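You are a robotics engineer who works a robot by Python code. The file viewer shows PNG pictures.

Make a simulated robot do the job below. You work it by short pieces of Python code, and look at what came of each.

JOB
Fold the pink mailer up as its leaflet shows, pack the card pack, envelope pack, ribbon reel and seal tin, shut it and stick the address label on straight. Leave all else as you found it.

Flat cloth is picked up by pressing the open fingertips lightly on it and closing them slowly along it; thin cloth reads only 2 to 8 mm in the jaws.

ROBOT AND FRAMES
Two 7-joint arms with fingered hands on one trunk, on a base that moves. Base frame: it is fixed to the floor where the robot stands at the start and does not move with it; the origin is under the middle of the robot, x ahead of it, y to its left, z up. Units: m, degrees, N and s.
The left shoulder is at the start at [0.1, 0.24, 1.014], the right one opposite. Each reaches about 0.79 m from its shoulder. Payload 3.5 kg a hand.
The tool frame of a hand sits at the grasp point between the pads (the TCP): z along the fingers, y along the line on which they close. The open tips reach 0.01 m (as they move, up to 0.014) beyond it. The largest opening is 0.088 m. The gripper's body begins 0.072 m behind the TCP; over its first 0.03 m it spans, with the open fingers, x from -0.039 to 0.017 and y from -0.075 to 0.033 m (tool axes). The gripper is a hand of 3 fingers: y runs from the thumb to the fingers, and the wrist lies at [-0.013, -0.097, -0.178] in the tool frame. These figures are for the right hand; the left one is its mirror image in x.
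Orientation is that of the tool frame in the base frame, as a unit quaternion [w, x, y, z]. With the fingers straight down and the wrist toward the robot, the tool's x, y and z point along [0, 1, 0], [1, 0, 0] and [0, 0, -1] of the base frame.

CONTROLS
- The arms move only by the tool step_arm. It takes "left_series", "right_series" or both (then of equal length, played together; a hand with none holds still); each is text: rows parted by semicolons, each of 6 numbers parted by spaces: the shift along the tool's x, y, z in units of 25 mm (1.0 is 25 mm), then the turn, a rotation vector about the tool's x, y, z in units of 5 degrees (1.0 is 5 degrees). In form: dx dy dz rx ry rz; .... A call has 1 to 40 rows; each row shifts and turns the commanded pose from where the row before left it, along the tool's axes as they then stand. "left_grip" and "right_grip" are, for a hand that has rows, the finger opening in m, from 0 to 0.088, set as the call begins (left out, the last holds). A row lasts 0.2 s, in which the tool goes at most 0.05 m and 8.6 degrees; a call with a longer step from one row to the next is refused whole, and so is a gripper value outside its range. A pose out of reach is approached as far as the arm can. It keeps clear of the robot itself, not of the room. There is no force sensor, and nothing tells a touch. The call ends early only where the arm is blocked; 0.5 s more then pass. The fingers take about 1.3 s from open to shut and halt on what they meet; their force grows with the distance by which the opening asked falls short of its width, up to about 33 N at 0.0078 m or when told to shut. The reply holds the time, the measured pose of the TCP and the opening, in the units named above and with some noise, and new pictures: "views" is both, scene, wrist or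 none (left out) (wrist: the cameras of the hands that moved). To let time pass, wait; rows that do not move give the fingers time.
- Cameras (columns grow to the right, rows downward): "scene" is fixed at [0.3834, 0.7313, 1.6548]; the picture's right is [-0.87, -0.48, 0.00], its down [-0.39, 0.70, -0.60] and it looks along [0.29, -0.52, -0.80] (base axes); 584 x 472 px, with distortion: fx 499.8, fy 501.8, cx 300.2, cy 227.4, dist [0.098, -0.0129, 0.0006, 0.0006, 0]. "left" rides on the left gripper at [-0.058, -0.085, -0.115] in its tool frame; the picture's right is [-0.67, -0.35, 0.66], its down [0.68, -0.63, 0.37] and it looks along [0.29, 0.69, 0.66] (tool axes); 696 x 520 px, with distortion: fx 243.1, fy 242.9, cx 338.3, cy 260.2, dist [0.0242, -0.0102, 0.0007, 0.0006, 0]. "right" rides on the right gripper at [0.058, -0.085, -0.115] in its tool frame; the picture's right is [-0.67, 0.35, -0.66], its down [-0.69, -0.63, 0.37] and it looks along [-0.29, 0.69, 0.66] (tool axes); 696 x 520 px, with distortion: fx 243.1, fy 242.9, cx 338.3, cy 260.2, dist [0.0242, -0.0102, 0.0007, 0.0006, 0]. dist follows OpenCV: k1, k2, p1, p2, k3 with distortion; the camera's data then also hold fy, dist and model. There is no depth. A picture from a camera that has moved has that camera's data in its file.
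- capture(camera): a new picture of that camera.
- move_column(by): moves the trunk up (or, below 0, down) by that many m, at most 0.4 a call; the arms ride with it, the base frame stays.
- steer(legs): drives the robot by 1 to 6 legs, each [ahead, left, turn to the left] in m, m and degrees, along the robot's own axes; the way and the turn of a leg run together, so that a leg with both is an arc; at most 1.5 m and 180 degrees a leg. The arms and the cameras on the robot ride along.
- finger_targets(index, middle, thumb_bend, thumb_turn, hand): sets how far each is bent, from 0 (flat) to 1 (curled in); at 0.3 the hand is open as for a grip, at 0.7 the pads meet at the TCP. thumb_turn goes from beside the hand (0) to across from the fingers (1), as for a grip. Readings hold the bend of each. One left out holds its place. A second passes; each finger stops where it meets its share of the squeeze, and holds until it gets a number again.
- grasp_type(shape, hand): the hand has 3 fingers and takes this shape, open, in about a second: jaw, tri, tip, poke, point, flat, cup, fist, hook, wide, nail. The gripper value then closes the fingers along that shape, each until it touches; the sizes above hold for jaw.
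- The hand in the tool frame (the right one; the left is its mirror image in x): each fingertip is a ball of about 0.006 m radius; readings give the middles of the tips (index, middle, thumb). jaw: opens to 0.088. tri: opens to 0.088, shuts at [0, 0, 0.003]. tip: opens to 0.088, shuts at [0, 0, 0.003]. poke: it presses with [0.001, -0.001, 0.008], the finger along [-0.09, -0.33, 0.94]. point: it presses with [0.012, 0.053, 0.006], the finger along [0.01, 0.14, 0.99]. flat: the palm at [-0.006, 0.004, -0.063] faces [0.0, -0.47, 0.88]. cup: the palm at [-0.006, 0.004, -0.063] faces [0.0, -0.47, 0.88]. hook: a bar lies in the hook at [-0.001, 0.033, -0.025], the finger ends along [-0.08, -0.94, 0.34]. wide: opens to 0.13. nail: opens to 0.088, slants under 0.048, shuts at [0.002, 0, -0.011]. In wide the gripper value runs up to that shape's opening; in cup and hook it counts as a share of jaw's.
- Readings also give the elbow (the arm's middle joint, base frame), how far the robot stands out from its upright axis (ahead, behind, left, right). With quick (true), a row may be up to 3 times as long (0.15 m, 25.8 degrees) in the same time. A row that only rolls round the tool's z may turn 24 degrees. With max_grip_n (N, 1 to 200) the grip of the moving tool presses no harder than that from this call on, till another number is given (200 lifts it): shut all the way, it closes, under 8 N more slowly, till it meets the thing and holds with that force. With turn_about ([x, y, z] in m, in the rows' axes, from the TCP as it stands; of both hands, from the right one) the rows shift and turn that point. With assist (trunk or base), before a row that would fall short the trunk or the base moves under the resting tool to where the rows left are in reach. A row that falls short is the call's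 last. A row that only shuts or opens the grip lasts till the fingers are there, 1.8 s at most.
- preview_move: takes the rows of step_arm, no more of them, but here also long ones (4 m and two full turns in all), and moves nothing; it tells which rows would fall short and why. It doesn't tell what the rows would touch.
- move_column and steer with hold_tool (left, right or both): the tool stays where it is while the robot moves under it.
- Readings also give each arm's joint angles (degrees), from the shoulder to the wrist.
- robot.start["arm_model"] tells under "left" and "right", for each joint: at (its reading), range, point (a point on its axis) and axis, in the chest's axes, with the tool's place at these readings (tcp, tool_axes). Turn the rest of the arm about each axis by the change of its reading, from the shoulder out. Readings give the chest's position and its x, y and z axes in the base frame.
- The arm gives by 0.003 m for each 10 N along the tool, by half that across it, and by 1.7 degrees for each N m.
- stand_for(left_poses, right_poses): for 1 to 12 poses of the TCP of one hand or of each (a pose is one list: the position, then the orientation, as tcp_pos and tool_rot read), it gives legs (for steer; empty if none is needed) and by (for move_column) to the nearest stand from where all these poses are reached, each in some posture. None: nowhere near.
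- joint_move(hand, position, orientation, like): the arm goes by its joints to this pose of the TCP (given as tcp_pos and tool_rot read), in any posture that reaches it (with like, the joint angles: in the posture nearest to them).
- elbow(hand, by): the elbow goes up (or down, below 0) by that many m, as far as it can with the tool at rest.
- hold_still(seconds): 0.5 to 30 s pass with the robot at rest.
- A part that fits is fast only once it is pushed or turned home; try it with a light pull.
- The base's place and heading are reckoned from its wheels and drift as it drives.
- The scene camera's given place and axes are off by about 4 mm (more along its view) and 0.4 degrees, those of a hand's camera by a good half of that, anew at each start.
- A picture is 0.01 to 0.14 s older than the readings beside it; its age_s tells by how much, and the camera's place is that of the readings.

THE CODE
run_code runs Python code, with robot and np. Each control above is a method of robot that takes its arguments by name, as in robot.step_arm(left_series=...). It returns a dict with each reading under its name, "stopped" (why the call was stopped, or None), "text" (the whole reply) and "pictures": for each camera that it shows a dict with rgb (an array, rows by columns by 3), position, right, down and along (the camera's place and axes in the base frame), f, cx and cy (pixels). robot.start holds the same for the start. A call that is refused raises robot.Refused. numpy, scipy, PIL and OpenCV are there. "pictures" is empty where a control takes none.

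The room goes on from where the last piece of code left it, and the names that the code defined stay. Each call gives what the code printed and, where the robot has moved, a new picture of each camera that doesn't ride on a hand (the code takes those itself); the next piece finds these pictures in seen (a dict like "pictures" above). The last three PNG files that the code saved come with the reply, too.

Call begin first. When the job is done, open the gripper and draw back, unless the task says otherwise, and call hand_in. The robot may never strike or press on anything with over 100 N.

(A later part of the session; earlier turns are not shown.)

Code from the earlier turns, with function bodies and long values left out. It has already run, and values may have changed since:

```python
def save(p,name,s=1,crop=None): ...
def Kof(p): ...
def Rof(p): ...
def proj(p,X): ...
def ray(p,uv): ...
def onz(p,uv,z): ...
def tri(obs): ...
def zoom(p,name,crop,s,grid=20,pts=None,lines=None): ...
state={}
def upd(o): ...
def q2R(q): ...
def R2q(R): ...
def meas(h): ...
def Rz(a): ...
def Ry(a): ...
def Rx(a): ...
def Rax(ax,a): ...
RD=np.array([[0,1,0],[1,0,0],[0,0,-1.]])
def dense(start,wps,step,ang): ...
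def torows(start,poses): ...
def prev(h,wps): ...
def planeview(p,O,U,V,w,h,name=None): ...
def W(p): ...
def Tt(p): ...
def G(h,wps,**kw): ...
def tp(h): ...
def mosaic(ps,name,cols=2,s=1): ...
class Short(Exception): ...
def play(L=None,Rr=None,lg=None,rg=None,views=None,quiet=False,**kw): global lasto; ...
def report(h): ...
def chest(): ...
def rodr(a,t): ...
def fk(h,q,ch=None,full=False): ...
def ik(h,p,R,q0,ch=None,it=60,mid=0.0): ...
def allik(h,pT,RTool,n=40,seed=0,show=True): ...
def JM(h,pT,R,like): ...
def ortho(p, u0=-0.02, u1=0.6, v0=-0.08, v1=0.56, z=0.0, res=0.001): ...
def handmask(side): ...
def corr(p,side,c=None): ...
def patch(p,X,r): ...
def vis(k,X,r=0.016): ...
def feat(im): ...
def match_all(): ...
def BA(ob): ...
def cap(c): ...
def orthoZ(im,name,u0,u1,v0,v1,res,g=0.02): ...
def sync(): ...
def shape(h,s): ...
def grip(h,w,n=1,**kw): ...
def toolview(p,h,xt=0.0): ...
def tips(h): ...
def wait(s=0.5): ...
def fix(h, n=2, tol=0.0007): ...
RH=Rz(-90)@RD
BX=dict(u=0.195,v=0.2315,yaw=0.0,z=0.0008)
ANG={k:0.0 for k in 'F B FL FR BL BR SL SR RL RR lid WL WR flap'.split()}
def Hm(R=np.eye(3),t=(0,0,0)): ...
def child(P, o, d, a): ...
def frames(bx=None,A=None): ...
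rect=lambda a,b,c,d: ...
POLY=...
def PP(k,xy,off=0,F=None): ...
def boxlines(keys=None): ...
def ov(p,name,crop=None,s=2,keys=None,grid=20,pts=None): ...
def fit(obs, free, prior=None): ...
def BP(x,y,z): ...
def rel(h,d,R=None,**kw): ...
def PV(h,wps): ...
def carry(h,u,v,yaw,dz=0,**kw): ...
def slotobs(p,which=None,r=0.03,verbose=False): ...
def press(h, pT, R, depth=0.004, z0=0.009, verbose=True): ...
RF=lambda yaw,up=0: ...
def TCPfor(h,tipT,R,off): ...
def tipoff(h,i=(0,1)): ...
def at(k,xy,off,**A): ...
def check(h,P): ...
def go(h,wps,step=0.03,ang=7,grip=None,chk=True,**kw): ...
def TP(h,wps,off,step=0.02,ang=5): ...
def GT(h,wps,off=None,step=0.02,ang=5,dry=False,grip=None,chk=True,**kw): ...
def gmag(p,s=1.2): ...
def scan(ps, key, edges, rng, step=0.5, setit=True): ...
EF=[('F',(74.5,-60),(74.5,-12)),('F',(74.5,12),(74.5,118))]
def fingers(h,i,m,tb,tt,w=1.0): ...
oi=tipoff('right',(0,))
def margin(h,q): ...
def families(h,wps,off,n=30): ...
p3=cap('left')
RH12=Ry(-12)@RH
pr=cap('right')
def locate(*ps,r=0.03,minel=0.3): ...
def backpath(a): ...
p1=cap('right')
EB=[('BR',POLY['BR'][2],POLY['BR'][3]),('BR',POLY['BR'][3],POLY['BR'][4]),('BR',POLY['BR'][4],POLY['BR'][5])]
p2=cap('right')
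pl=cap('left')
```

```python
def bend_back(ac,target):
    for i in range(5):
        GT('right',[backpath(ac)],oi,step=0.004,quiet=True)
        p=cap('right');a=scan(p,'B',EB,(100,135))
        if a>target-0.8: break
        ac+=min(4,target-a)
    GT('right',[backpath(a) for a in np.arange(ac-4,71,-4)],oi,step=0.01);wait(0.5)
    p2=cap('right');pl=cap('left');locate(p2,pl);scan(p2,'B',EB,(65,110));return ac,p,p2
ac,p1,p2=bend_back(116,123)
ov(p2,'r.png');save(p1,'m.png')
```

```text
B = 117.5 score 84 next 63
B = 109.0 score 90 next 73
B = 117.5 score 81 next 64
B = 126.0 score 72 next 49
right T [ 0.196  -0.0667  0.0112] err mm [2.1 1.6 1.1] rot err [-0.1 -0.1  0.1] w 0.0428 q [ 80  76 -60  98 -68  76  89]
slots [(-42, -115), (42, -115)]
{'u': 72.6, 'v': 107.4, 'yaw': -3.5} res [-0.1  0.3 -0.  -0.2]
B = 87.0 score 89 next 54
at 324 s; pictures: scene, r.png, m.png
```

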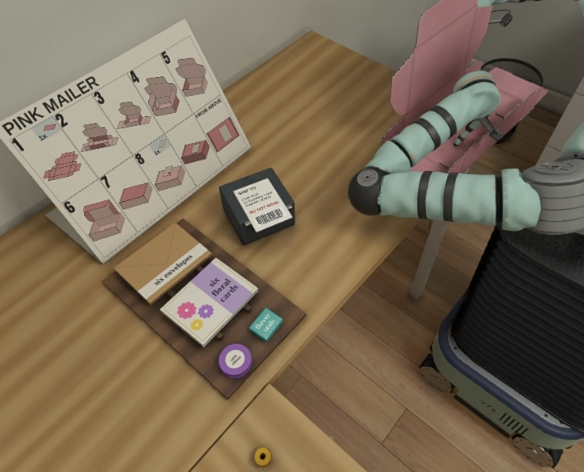

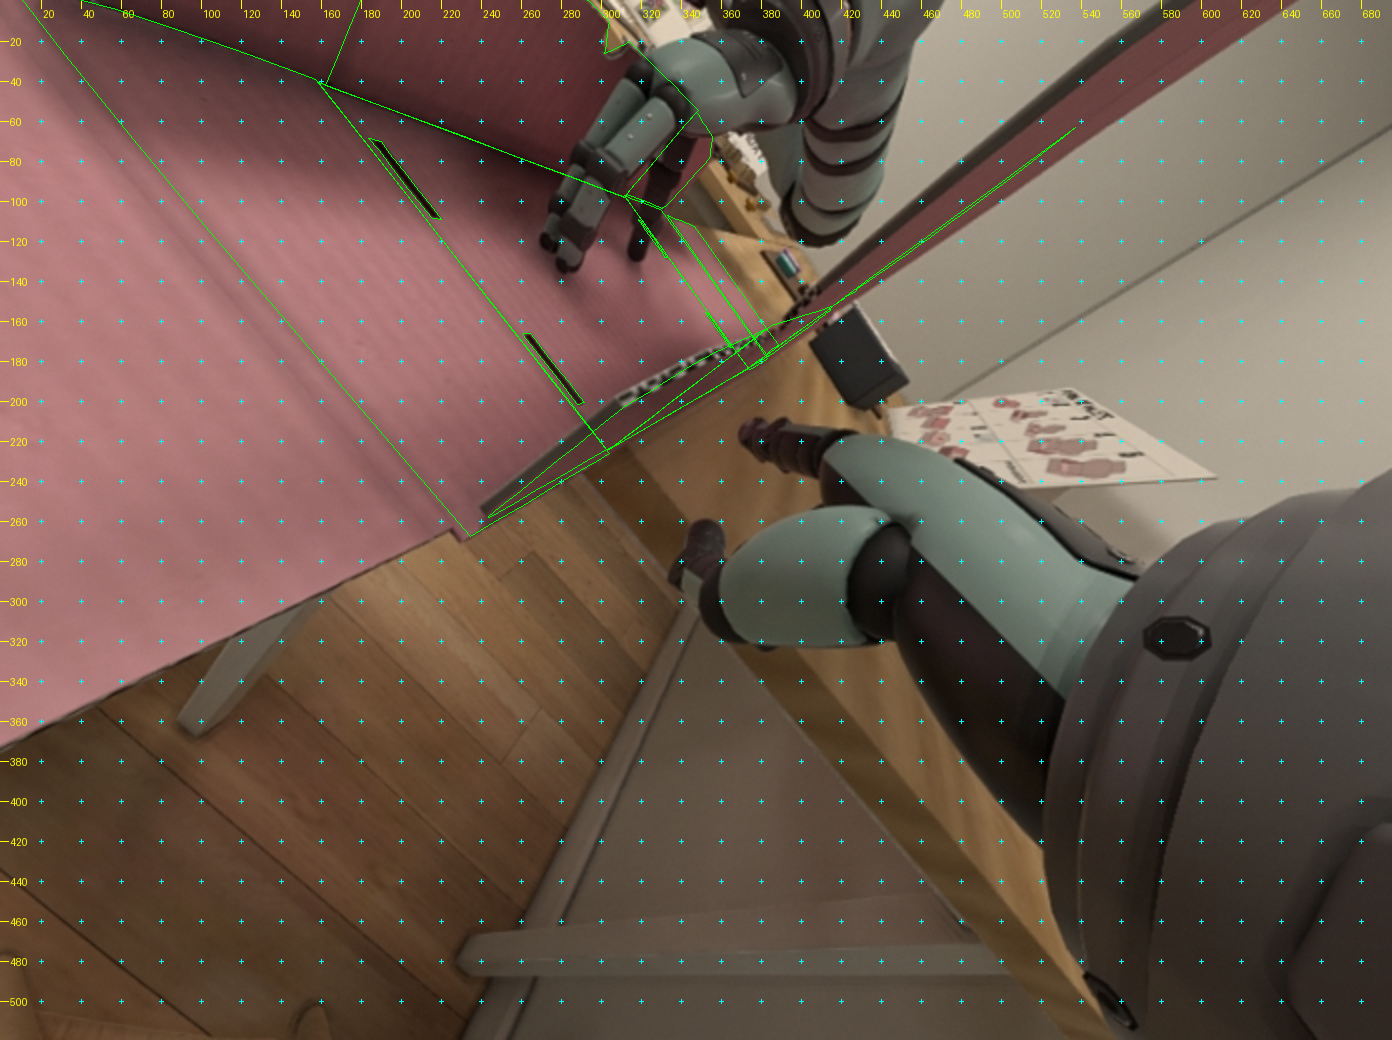

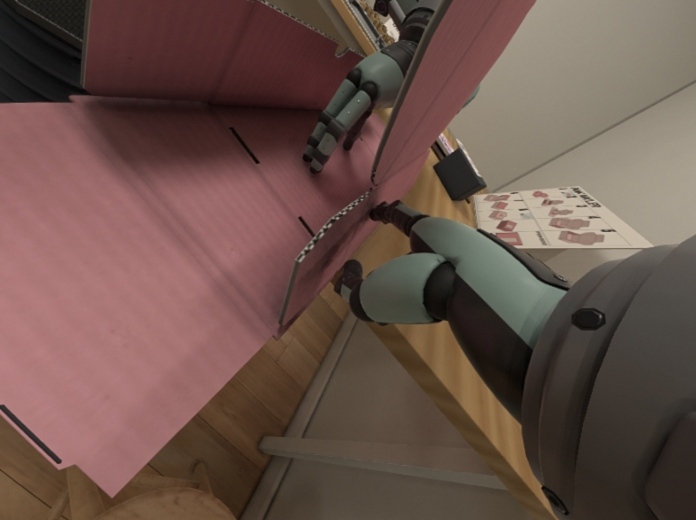

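```python
GT('right',[((0.18,-0.12,0.07),RF(95,-25)),((0.12,-0.14,0.14),RF(80,-35))],oi)
pr=cap('right');pl=cap('left');locate(pr,pl)
EBW=[('B',(0,-118.5),(75,-118.5))]+EB
scan(pr,'B',EB,(70,110));scan([pr,pl],'F',EF,(70,110))
ELID=[('WR',(66,66),(66,126)),('WR',(30,42),(66,66)),('WR',(66,126),(0,148))]
scan(pr,'lid',ELID,(-30,30));ov(pr,'r.png')
```

```text
right T [ 0.1159 -0.2221  0.1282] err mm [ 1.1  1.  -0.9] rot err [-0.  -0.2  0. ] w 0.0436 q [ 85 110 -54 111 -72  92  96]
slots [(-42, -115), (42, -115), (42, 115)]
{'u': 75.7, 'v': 107.2, 'yaw': -3.9} res [ 0.1  0.  -0.  -0.1 -0.2  0.1]
B = 87.0 score 90 next 48
F = 92.0 score 207 next 97
lid = -2.5 score 86 next 45
at 326 s; pictures: scene, r.png
```

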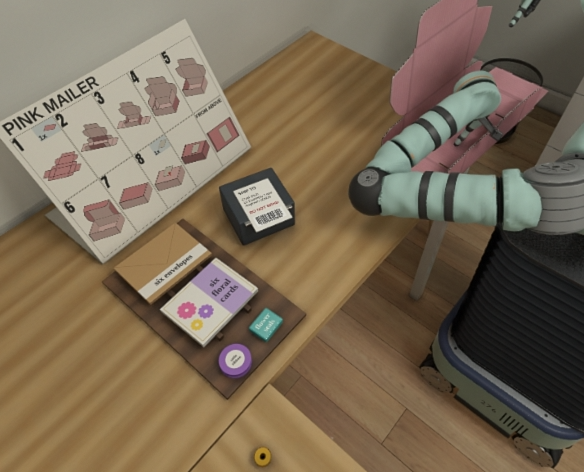

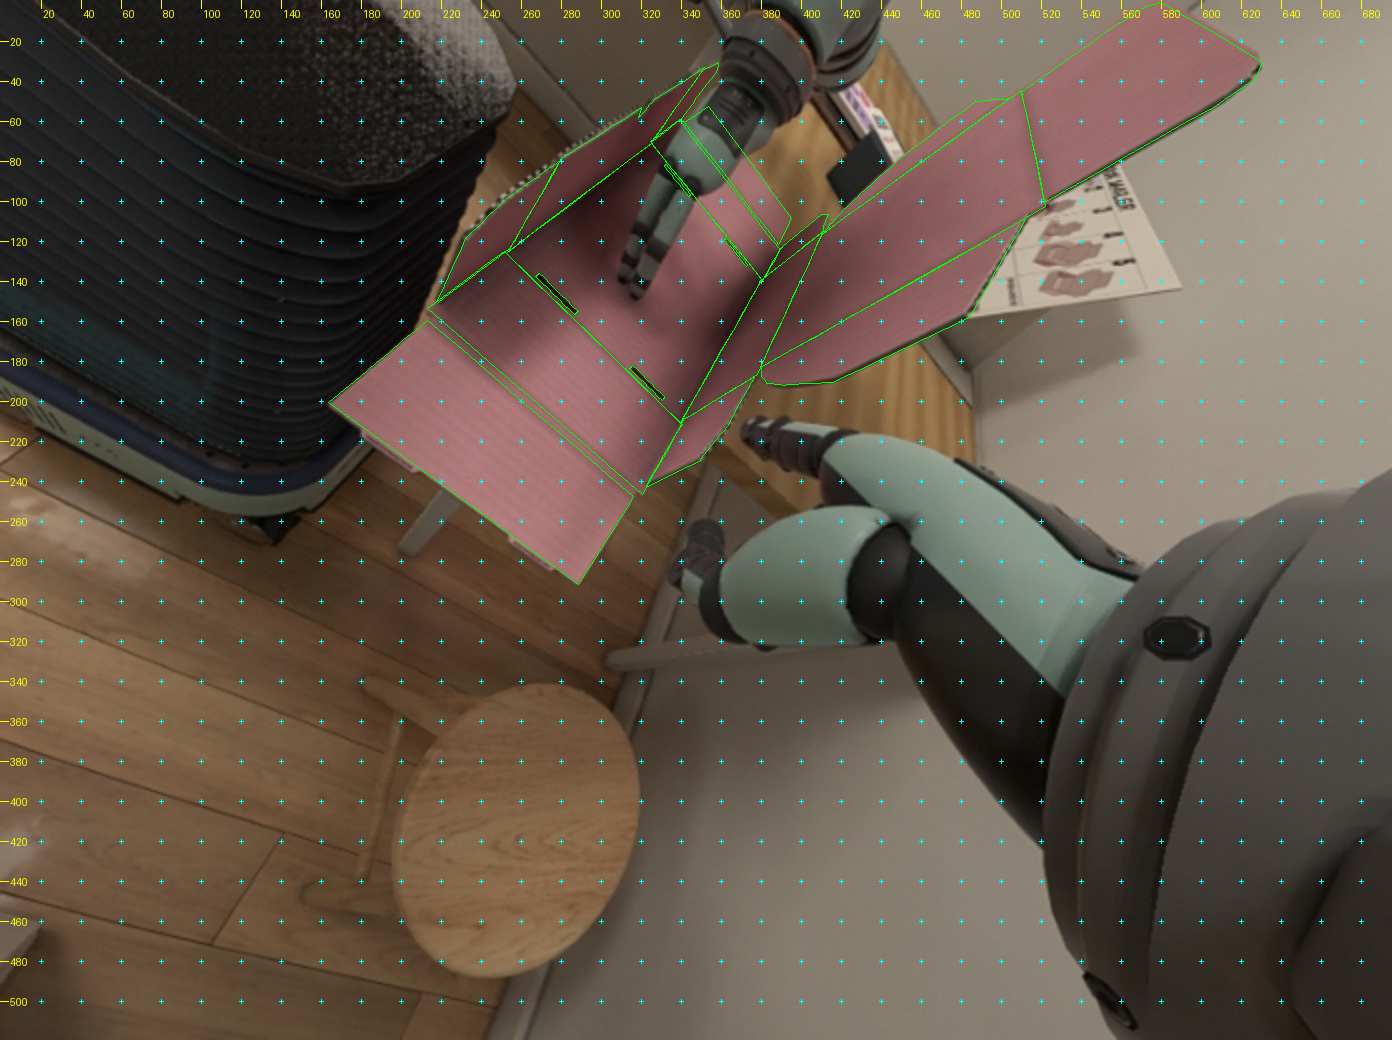

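```python
rel('left',(0,0,0.03),step=0.01)
o=upd(robot.move_column(by=0.14,hold_tool='both'));print(o['stopped']);sync()
press('left',BP(-5,20,0),Ry(-8)@RH,depth=0.004)
def BR_(R): return Rz(BX['yaw'])@R
RTb=RF(95,-40)
def tabpath(k,a,R,r=55,hgt=35,off=-7.5):
    sg=np.sign(POLY[k][3][1]);return (at(k,(r,sg*hgt),off,**{k:a}),R)
pre=[(BP(100,-240,90),RTb),(BP(102,-180,40),RTb)]
arc=[tabpath('BR',a,RTb) for a in range(0,121,8)]
GT('right',pre+arc,oi,dry=True)
GT('right',pre,oi);GT('right',arc,oi,step=0.01)
ET=lambda k:[(k,POLY[k][2],POLY[k][3]),(k,POLY[k][3],POLY[k][4]),(k,POLY[k][4],POLY[k][5])]
p1=cap('right');pl=cap('left');locate(p1,pl);scan(p1,'BR',ET('BR'),(90,140));ov(p1,'r.png',(150,50,500,350),3)
```

```text
left T [0.0589 0.099  0.0383] err mm [ 0.1 -0.5  3.2] rot err [-0.3  0.3 -0.3] w 0.0872 q [ 87  45 -53 135  95 -87  38]
None
left T [0.072  0.1277 0.0251] err mm [-0.1  0.2  0.5] rot err [-0.   0.3 -0. ] w 0.0871 q [ 55  41 -62 113  81 -65   1]
left T [0.0708 0.1254 0.0109] err mm [-1.2 -2.1  2.3] rot err [-0.8 -0.  -0.1] w 0.0868 q [ 54  40 -63 112  79 -63  -1]
tips z [0.008  0.0102 0.0095]
ok
right T [ 0.1835 -0.1597  0.0359] err mm [ 1.9  2.  -0.5] rot err [-0.2 -0.1  0.2] w 0.0442 q [ 72  66 -78  82 -86  73  86]
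right T [ 0.1157 -0.0744  0.0365] err mm [ 0.3 -0.   1.7] rot err [-0.2 -0.1  0.3] w 0.0522 q [ 71  66 -78 104 -96  64 113]
slots [(-42, -115), (42, 115), (-42, -115), (-42, 115)]
{'u': 74.1, 'v': 108.1, 'yaw': -2.9} res [ 0.9  1.3 -1.5 -2.1  1.4 -1.5 -0.5  0.3]
BR = 94.5 score 49 next 47
at 341 s; pictures: scene, r.png
```

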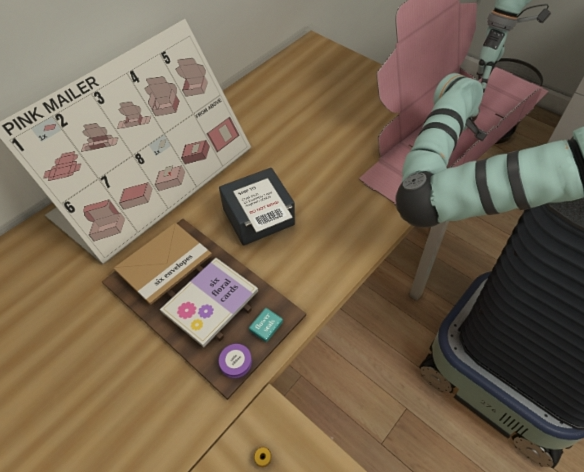

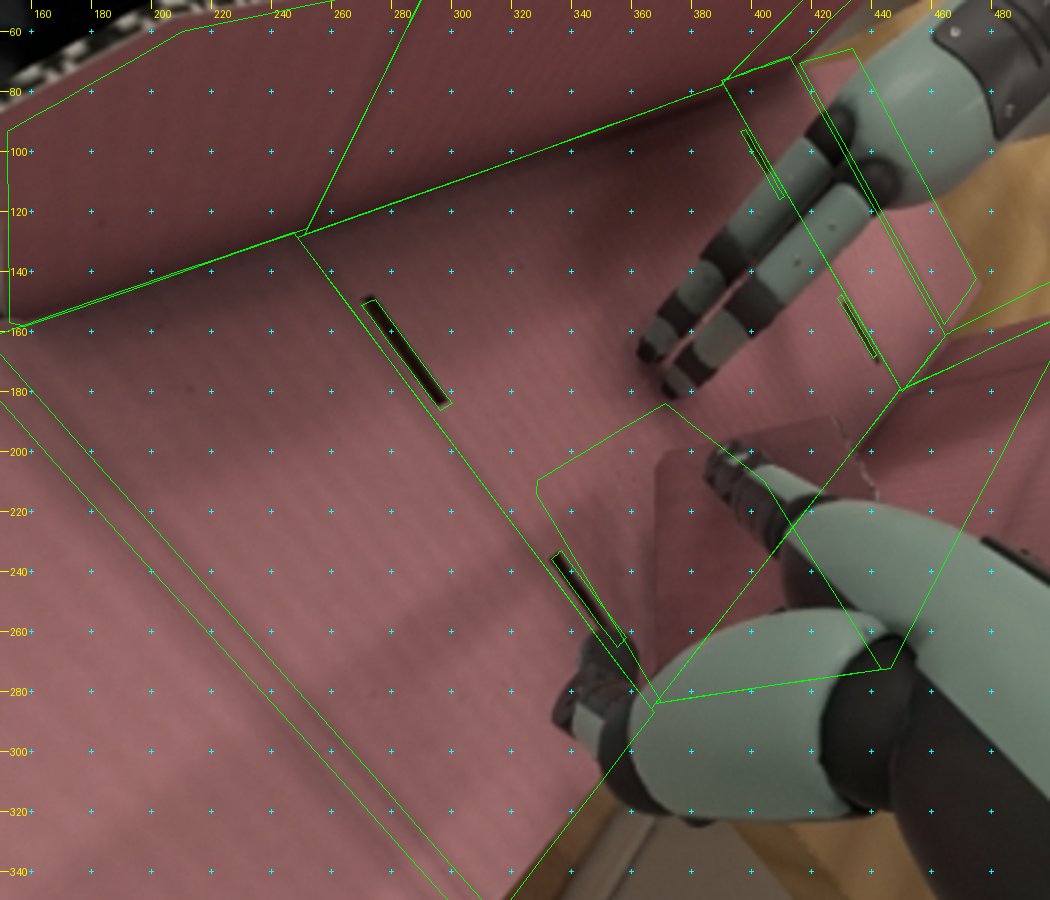

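```python
ANG['BR']=120
fit([(p1,'BR',POLY['BR'][2],(368,205)),(p1,'BR',POLY['BR'][3],(427,189))],['BR']);print(tips('right')[0],arc[-1][0])
GT('right',[tabpath('BR',a,RTb) for a in range(112,55,-8)],oi,step=0.01)
p2=cap('right');pl=cap('left');locate(p2,pl);scan(p2,'BR',ET('BR'),(70,110));ov(p2,'r.png',(150,50,500,350),3)
```

```text
{'BR': 140.2} res [ 7.7  2.9 -7.1 -2.6]
[0.1089 0.017  0.0473] [0.0989 0.0078 0.0384]
right T [ 0.1229 -0.1326  0.0349] err mm [ 0.2 -1.1  0.6] rot err [-0.1 -0.1  0.2] w 0.0426 q [ 69  72 -78 100 -90  65 100]
slots [(-42, -115), (42, 115), (-42, -115)]
{'u': 75.4, 'v': 109.0, 'yaw': -3.6} res [ 1.   1.7 -0.9  0.4  2.  -1. ]
BR = 102.0 score 59 next 58
at 343 s; pictures: scene, r.png
```

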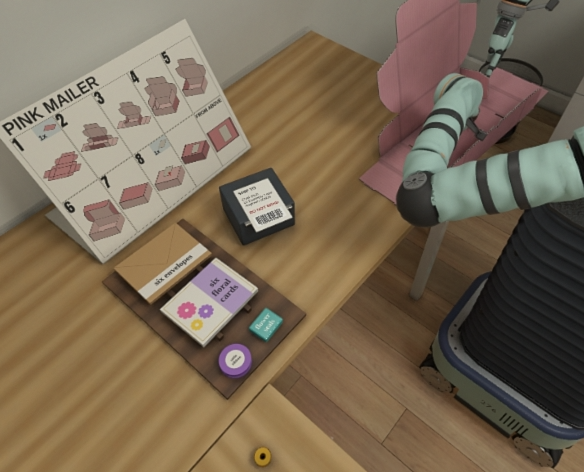

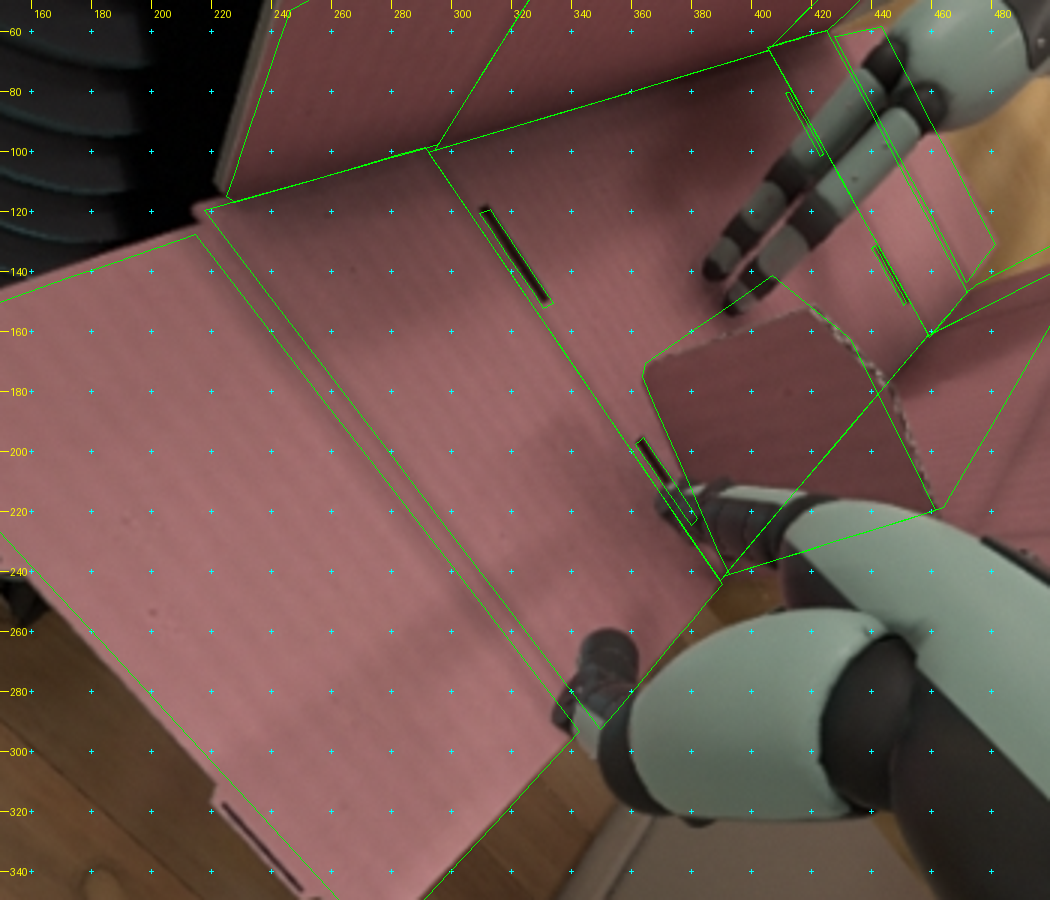

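```python
for i in range(6):
    wait(0.5);print(state['right_bend'],state['right_fingertips'][0])
ANG['BR']=100
fit([(p2,'BR',POLY['BR'][2],(364,171)),(p2,'BR',POLY['BR'][3],(420,152)),(p2,'BR',POLY['BR'][4],(446,181))],['BR','B'])
```

```text
[0.0, 1.0, 0.96, 0.96] [0.0101, 0.0793, -0.0192]
[0.0, 1.0, 0.96, 0.96] [0.0097, 0.08, -0.0194]
[0.0, 1.0, 0.96, 0.96] [0.0097, 0.08, -0.0194]
[0.0, 1.0, 0.96, 0.96] [0.0097, 0.08, -0.0194]
[0.0, 1.0, 0.96, 0.96] [0.0097, 0.08, -0.0194]
[0.0, 1.0, 0.96, 0.96] [0.0102, 0.0793, -0.0199]
{'BR': 86.8, 'B': 75.2} res [ 1.7  1.  -0.8  1.   0.3 -1. ]
at 346 s; pictures: scene
```

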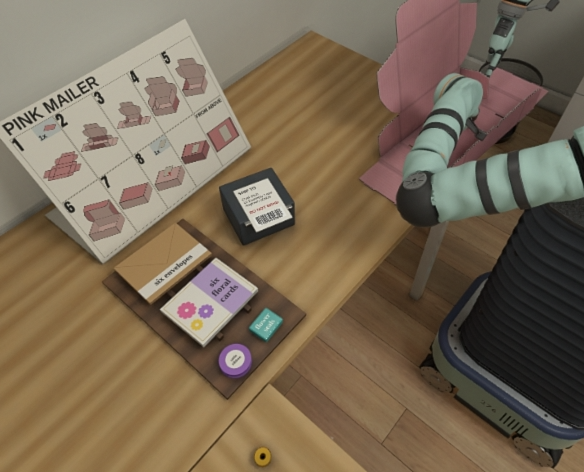

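```python
GT('right',[((0.11,-0.10,0.08),RF(90,-40)),((0.10,-0.12,0.14),RF(80,-35))],oi)
pr=cap('right');pl=cap('left');locate(pr,pl)
ELID=[('WR',(66,66),(66,126)),('WR',(30,42),(66,66)),('WR',(66,126),(0,148))]
ANG['lid']=-2.5;scan(pr,'B',ELID,(60,100));scan([pr,pl],'F',EF,(70,110));scan(pr,'BR',ET('BR'),(70,110));ov(pr,'r.png')
```

```text
right T [ 0.096  -0.2046  0.1297] err mm [ 1.2 -1.5  0.6] rot err [ 0.2 -0.3  0. ] w 0.0439 q [ 67  93 -70 109 -76  66 101]
slots [(-42, -115), (-42, 115), (42, 115), (-42, -115), (-42, 115)]
{'u': 74.1, 'v': 108.2, 'yaw': -2.8} res [ 1.   0.9 -1.  -1.1 -1.  -1.7  1.1 -0.6 -0.6  0.3]
B = 76.0 score 55 next 45
F = 93.0 score 181 next 109
BR = 86.5 score 68 next 51
at 351 s; pictures: scene, r.png
```

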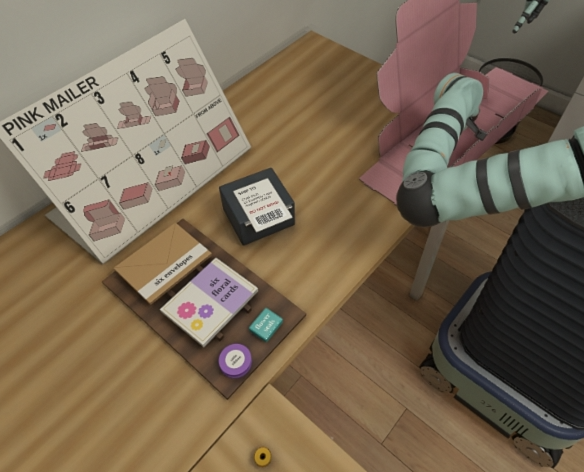

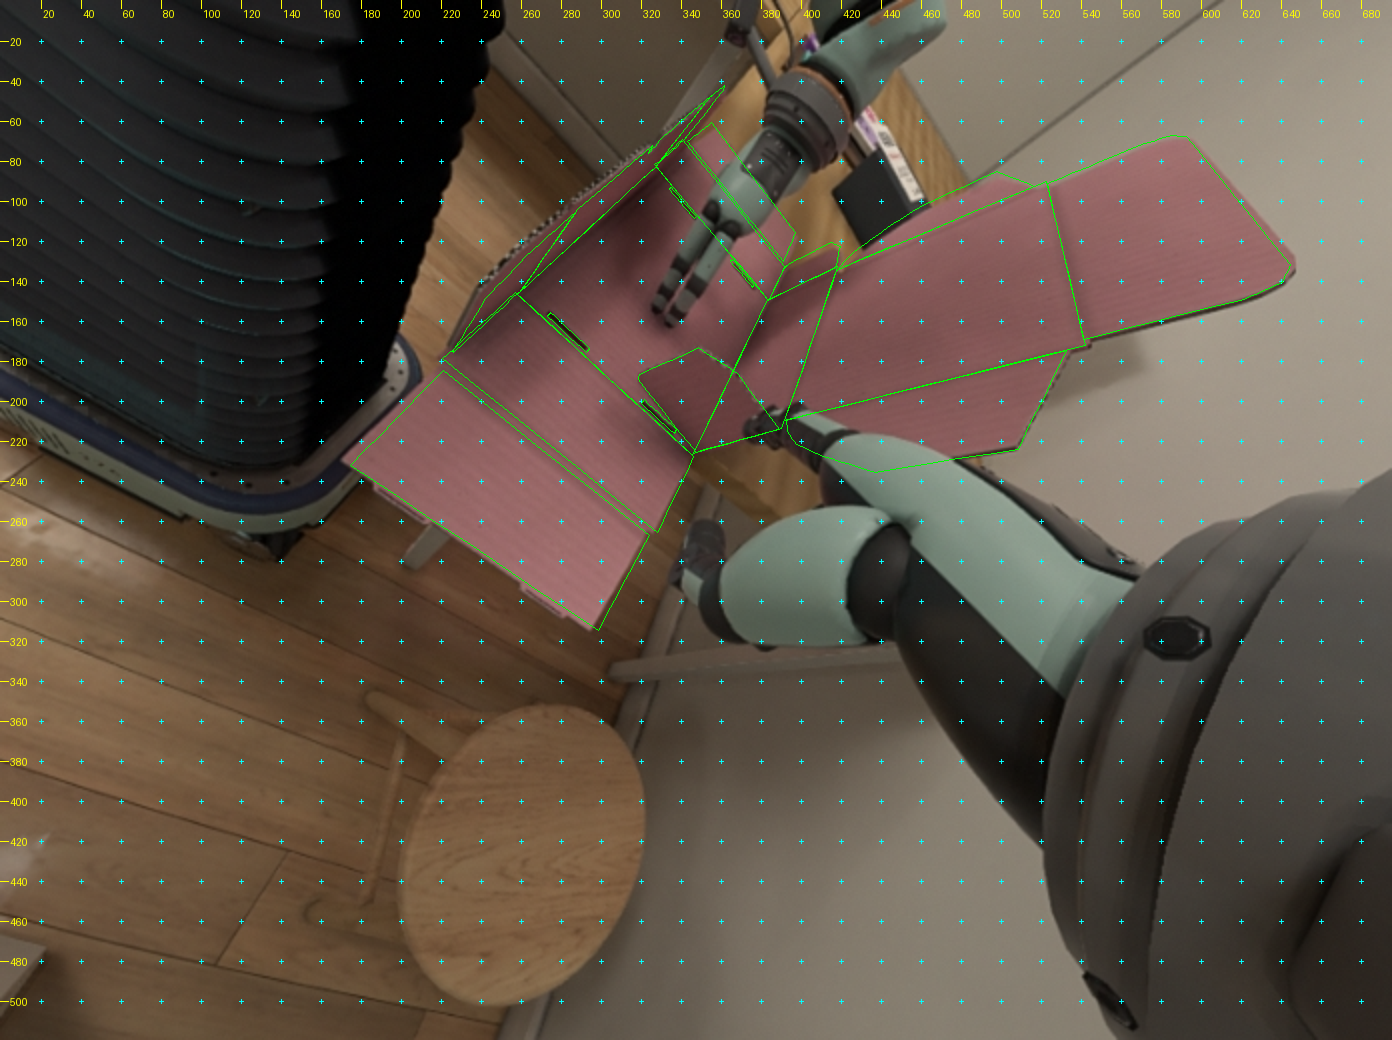

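```python
R2=RF(85,-45)
pre=[(BP(-40,-110,115),R2),(at('F',(100,65),20,F=90),R2),(at('F',(58,65),18,F=90),R2)]
arc=[(at('F',(58,65),7.5,F=a),R2) for a in range(90,71,-6)]
GT('right',pre,oi);GT('right',arc,oi,step=0.01);pl=cap('left');scan(pl,'F',EF,(60,110));print(state['right_fingertips'][0])
GT('right',[(at('F',(58,65),18,F=92),R2)],oi,step=0.01);pl=cap('left');locate(pl);scan(pl,'F',EF,(60,110));ov(pl,'l.png',(250,0,696,300),2.5)
```

```text
right T [ 0.0124 -0.036   0.0625] err mm [0.9 1.6 0.1] rot err [ 0.   0.1 -0.1] w 0.0439 q [  73   70  -80  132 -120   66  156]
right T [-0.0161 -0.0354  0.0608] err mm [ 1.1  0.9 -1.1] rot err [ 0.1  0.  -0.5] w 0.0443 q [  71   71  -80  138 -124   66  161]
F = 76.5 score 103 next 55
[0.0093, 0.0814, -0.02]
right T [ 0.015  -0.0378  0.0633] err mm [ 1.5 -0.   1.5] rot err [ 0.   0.  -0.3] w 0.0446 q [  72   70  -79  131 -119   66  154]
slots [(-42, -115), (-42, 115)]
{'u': 76.4, 'v': 107.2, 'yaw': -4.1} res [ 1.   0.7 -0.  -0.1]
F = 80.5 score 112 next 47
at 361 s; pictures: scene, l.png
```

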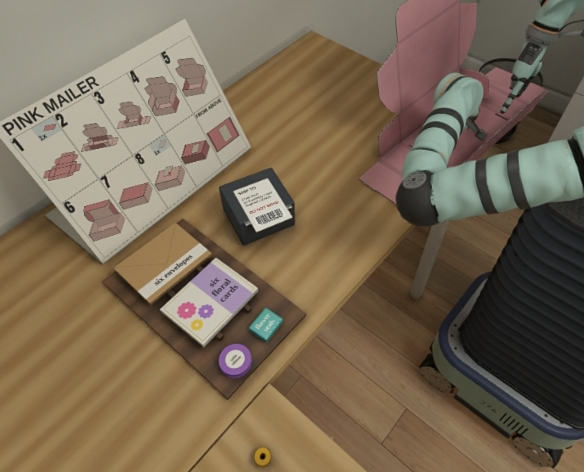

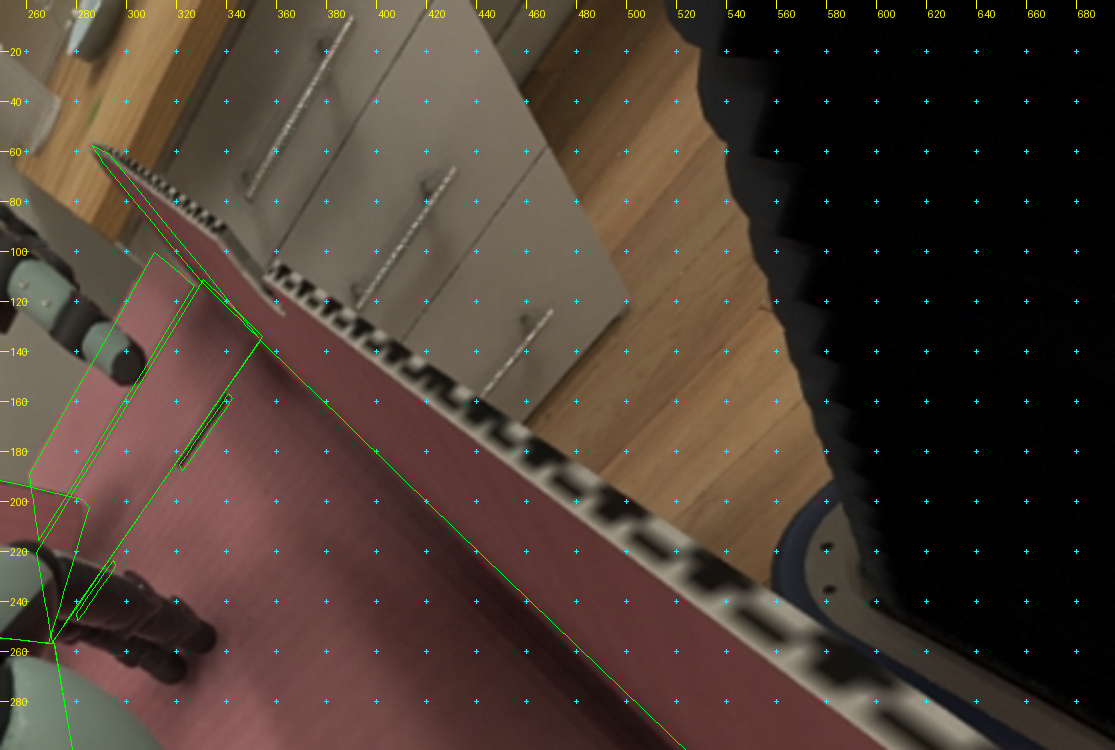

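```python
ANG['F']=88
RTf=RF(80,-38)
pre=[(BP(-60,-80,110),RF(85,-42)),(BP(-70,-170,110),RTf),(BP(-108,-190,95),RTf),(BP(-104,-178,28),RTf)]
arc=[tabpath('FR',a,RTf,hgt=26) for a in range(0,129,8)]
if GT('right',pre+arc,oi,dry=True):
    GT('right',pre,oi);GT('right',arc,oi,step=0.01);print(tips('right')[0],arc[-1][0])
    p1=cap('right');pl1=cap('left')
    GT('right',[tabpath('FR',a,RTf,hgt=26) for a in range(120,63,-8)],oi,step=0.01)
    p2=cap('right');pl=cap('left');locate(p2,pl);scan(pl,'F',EF,(60,110));scan(pl,'FR',ET('FR'),(70,110));ov(pl,'l.png',(200,30,450,260),4);mosaic([p1,pl1],'m.png')
```

```text
ok
right T [-0.0443 -0.1464  0.022 ] err mm [1.  0.1 0.6] rot err [-0.  -0.2 -0.1] w 0.0446 q [  52   96  -80  137 -108   40  141]
right T [ 0.0332 -0.0646  0.0227] err mm [ 0.8 -0.2  0.8] rot err [-0.2 -0.3 -0.1] w 0.0524 q [  63   74  -79  125 -115   51  151]
[0.0513 0.024  0.0378] [0.0376 0.0192 0.0285]
right T [ 0.0263 -0.1226  0.0219] err mm [-0.1  0.2  0.1] rot err [-0.  -0.3 -0.1] w 0.0429 q [  60   84  -80  125 -103   46  137]
slots [(-42, -115), (-42, 115), (-42, -115), (-42, 115)]
{'u': 76.8, 'v': 106.9, 'yaw': -3.5} res [-2.6 -1.8 -0.1 -0.4 -1.7  2.6 -0.2 -0.2]
F = 83.0 score 108 next 28
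FR = 85.5 score 65 next 61
at 374 s; pictures: scene, l.png, m.png
```

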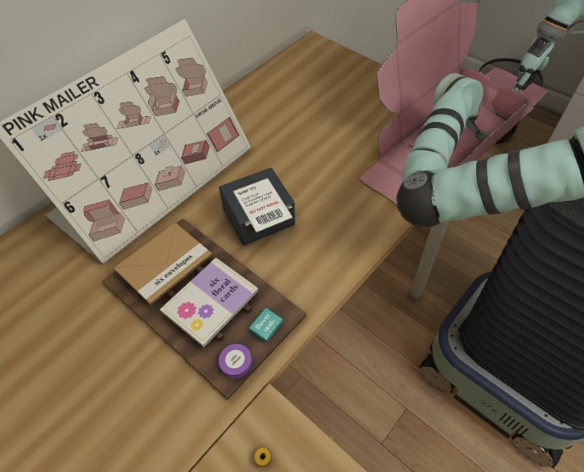

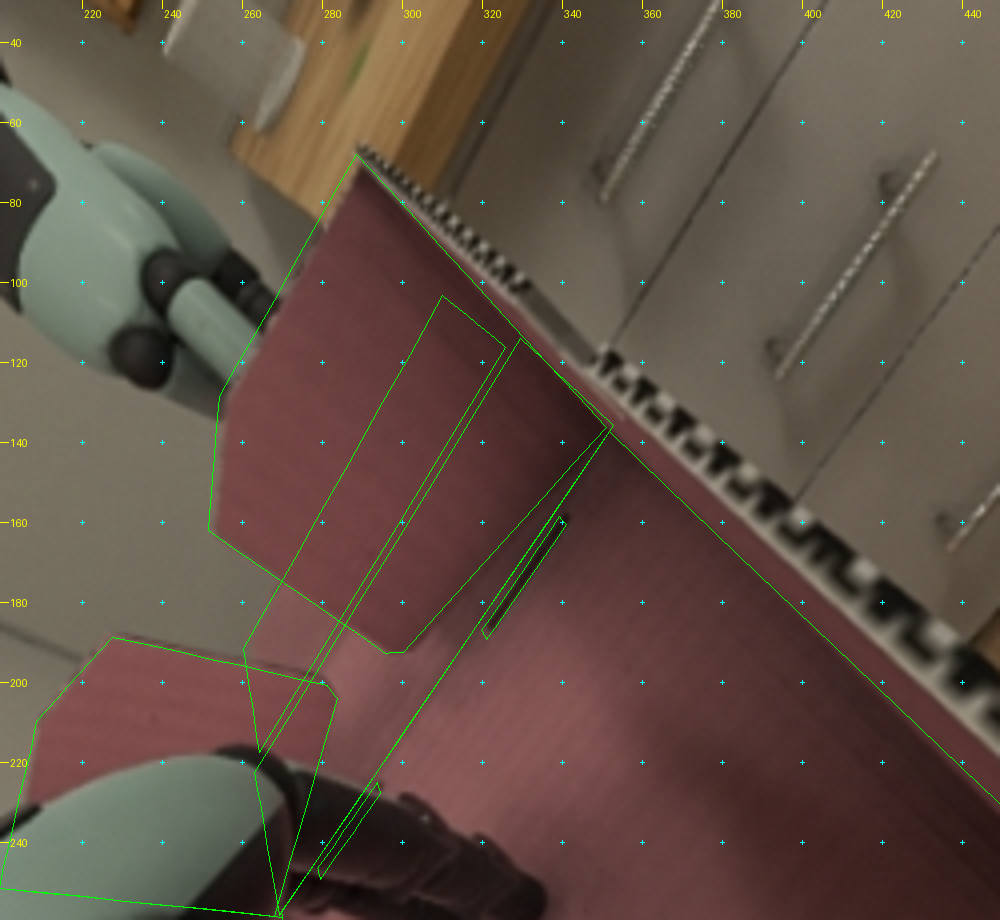

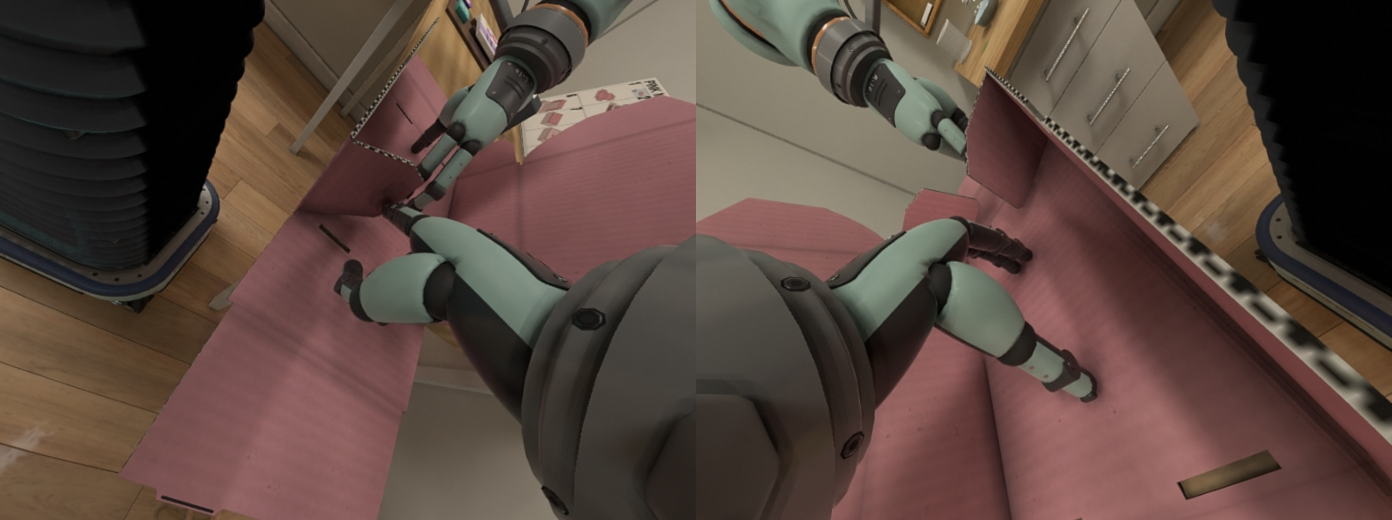

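```python
GT('right',[((0.04,-0.09,0.06),RTf),((0.06,-0.10,0.16),RF(85,-32))],oi)
shape('right','jaw');grip('right',0.088,2)
rel('left',(0,0,0.10),step=0.02);G('left',[(BP(-10,150,130),Rz(-85)@RD)])
pl=cap('left');pr=cap('right');locate(pl,pr)
fingers('left',0,1,0.3,1);fingers('left',0,1,0.9,1)
ol=tipoff('left',(0,))
scan([pl,pr],'F',EF,(60,110));scan(pr,'B',ELID,(60,100));scan([pl,pr],'FR',ET('FR'),(70,110));scan([pl,pr],'BR',ET('BR'),(70,110))
ov(pl,'l.png')
LTb=RF(-95,-40);LTf=RF(-80,-38)
print(GT('left',[(BP(100,240,90),LTb),(BP(108,180,28),LTb)]+[tabpath('BL',a,LTb,hgt=26) for a in range(0,129,8)],ol,dry=True))
print(GT('left',[(BP(-108,190,95),LTf),(BP(-104,178,28),LTf)]+[tabpath('FL',a,LTf,hgt=26) for a in range(0,129,8)],ol,dry=True))
```

```text
right T [ 0.0642 -0.1848  0.1472] err mm [ 2.1 -2.2  2.4] rot err [-0.1 -0.5 -0.1] w 0.0444 q [ 66  98 -68 116 -72  65  99]
jaw [0.29, 0.33, 0.33, 0.96] [[0.0053, 0.0512, 0.0014], [-0.0091, 0.0469, 0.0041], [-0.0004, -0.0474, 0.0025]]
right T [ 0.0625 -0.1834  0.1458] err mm [ 0.3 -0.8  1. ] rot err [-0.1 -0.5 -0.1] w 0.0806 q [ 66  98 -68 116 -72  65  99]
left T [0.0713 0.1254 0.1042] err mm [-0.7 -2.1 -4.4] rot err [-0.1  0.  -0. ] w 0.0855 q [ 65  45 -60 119  91 -70   9]
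left T [0.075  0.2579 0.1282] err mm [-0.9  0.7 -1.8] rot err [-0.3 -0.   0.2] w 0.0855 q [ 56  68 -50 121 115 -69  -8]
slots [(-42, -115), (-42, 115), (42, -115), (42, 115), (-42, 115), (42, 115)]
{'u': 75.3, 'v': 105.7, 'yaw': -4.2} res [ 0.6 -0.1 -0.1  0.4 -0.4  0.5  0.  -0.1 -0.8  0.4 -1.1  0.3]
[0.0, 0.99, 0.3, 0.97] [[-0.01, 0.0809, -0.0202], [0.0081, -0.0082, -0.0465], [0.0002, -0.0498, 0.0011]]
[0.0, 1.0, 0.94, 0.96] [[-0.01, 0.0809, -0.0202], [0.0074, -0.0064, -0.048], [-0.0068, 0.0211, -0.0154]]
F = 85.0 score 196 next 83
B = 90.0 score 50 next 40
FR = 88.0 score 143 next 127
BR = 73.0 score 77 next 69
ok
True
ok
True
at 393 s; pictures: scene, l.png
```

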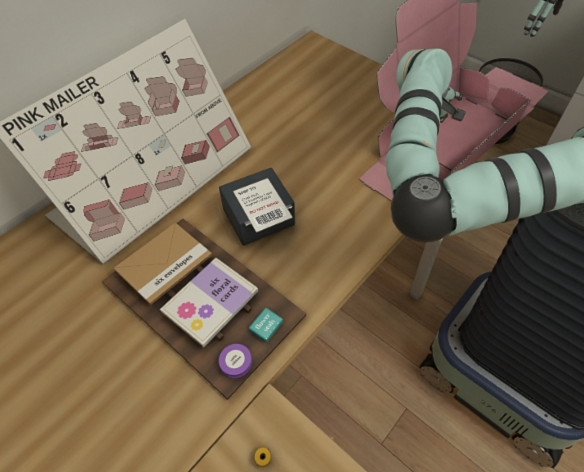

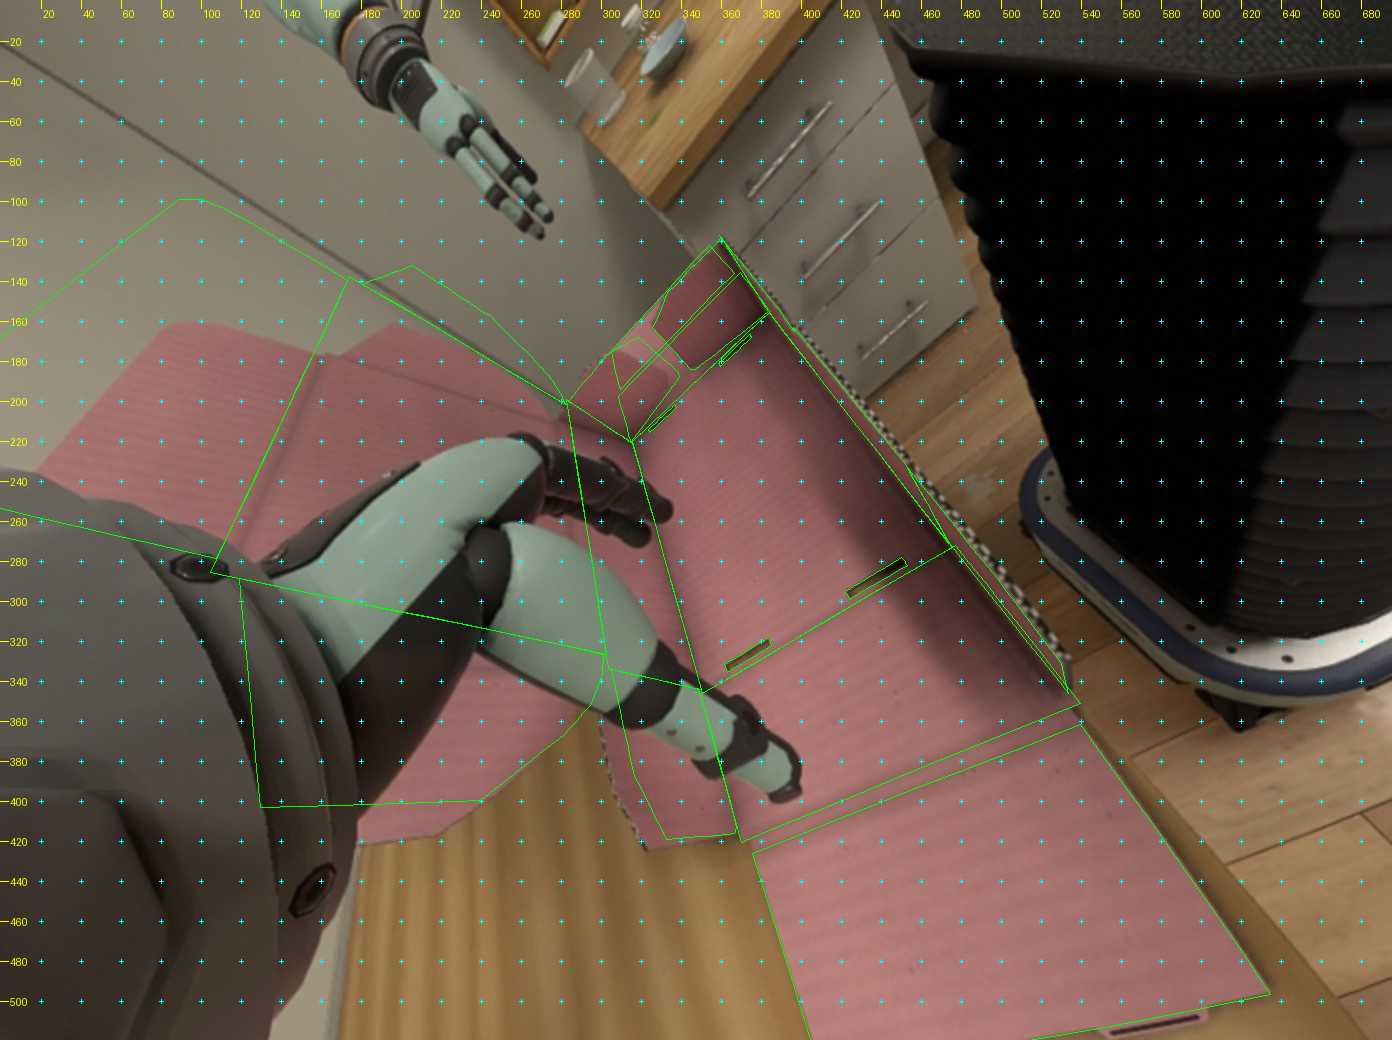

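```python
ELID2=ELID+[('flap',(69,-88),(69,88)),('flap',(0,-105),(52,-105)),('BL',POLY['BL'][3],POLY['BL'][4]),('BL',POLY['BL'][4],POLY['BL'][5])]
scan(pl,'B',ELID2,(60,100));ANG['BR']=87
Rq=RF(-103,-55)
wps=[(BP(-45,85,110),Rq),(BP(-55,85,14),Rq),(BP(-87,85,14),Rq)]
GT('left',wps[:2],ol);GT('left',wps[2:],ol,step=0.004);print(tips('left'))
GT('left',[(BP(-65,85,14),Rq),(BP(-50,100,110),Rq),(BP(-20,150,120),RF(-90,-40))],ol)
pl=cap('left');pr=cap('right');locate(pl,pr);scan([pl,pr],'F',EF,(60,110));scan(pl,'B',ELID2,(60,100));print(PP('SL',[(55,81),(55,-81)]));ov(pl,'l.png')
```

```text
B = 76.0 score 67 next 29
left T [0.0536 0.2705 0.0319] err mm [-1.2 -0.9 -0.8] rot err [-0.3  0.3  0.2] w 0.0448 q [ 64  55 -70 118 103 -89  -2]
left T [0.0216 0.2733 0.0324] err mm [-1.3 -0.5 -0.3] rot err [-0.3  0.3  0.2] w 0.0452 q [ 62  57 -70 125 100 -90   4]
[[-0.0072  0.1957  0.0154]
 [ 0.0255  0.2562  0.0781]
 [ 0.0093  0.2497  0.0367]]
left T [0.0739 0.3398 0.1154] err mm [-2.6 -0.3 -1.7] rot err [-0.   0.1  0.1] w 0.0441 q [ 59  77 -55 119 122 -78 -16]
slots [(-42, -115), (-42, 115), (42, -115), (-42, -115), (-42, 115), (42, 115)]
{'u': 69.9, 'v': 108.6, 'yaw': -0.2} res [-2.4  3.  -0.4 -0.3 -2.4  3.8 -5.6 -4.  -0.5  0.7 -0.3  0.3]
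F = 81.5 score 175 next 87
B = 78.5 score 35 next 21
[[-0.0105  0.2848  0.0008]
 [ 0.1515  0.2843  0.0008]]
at 405 s; pictures: scene, l.png
```

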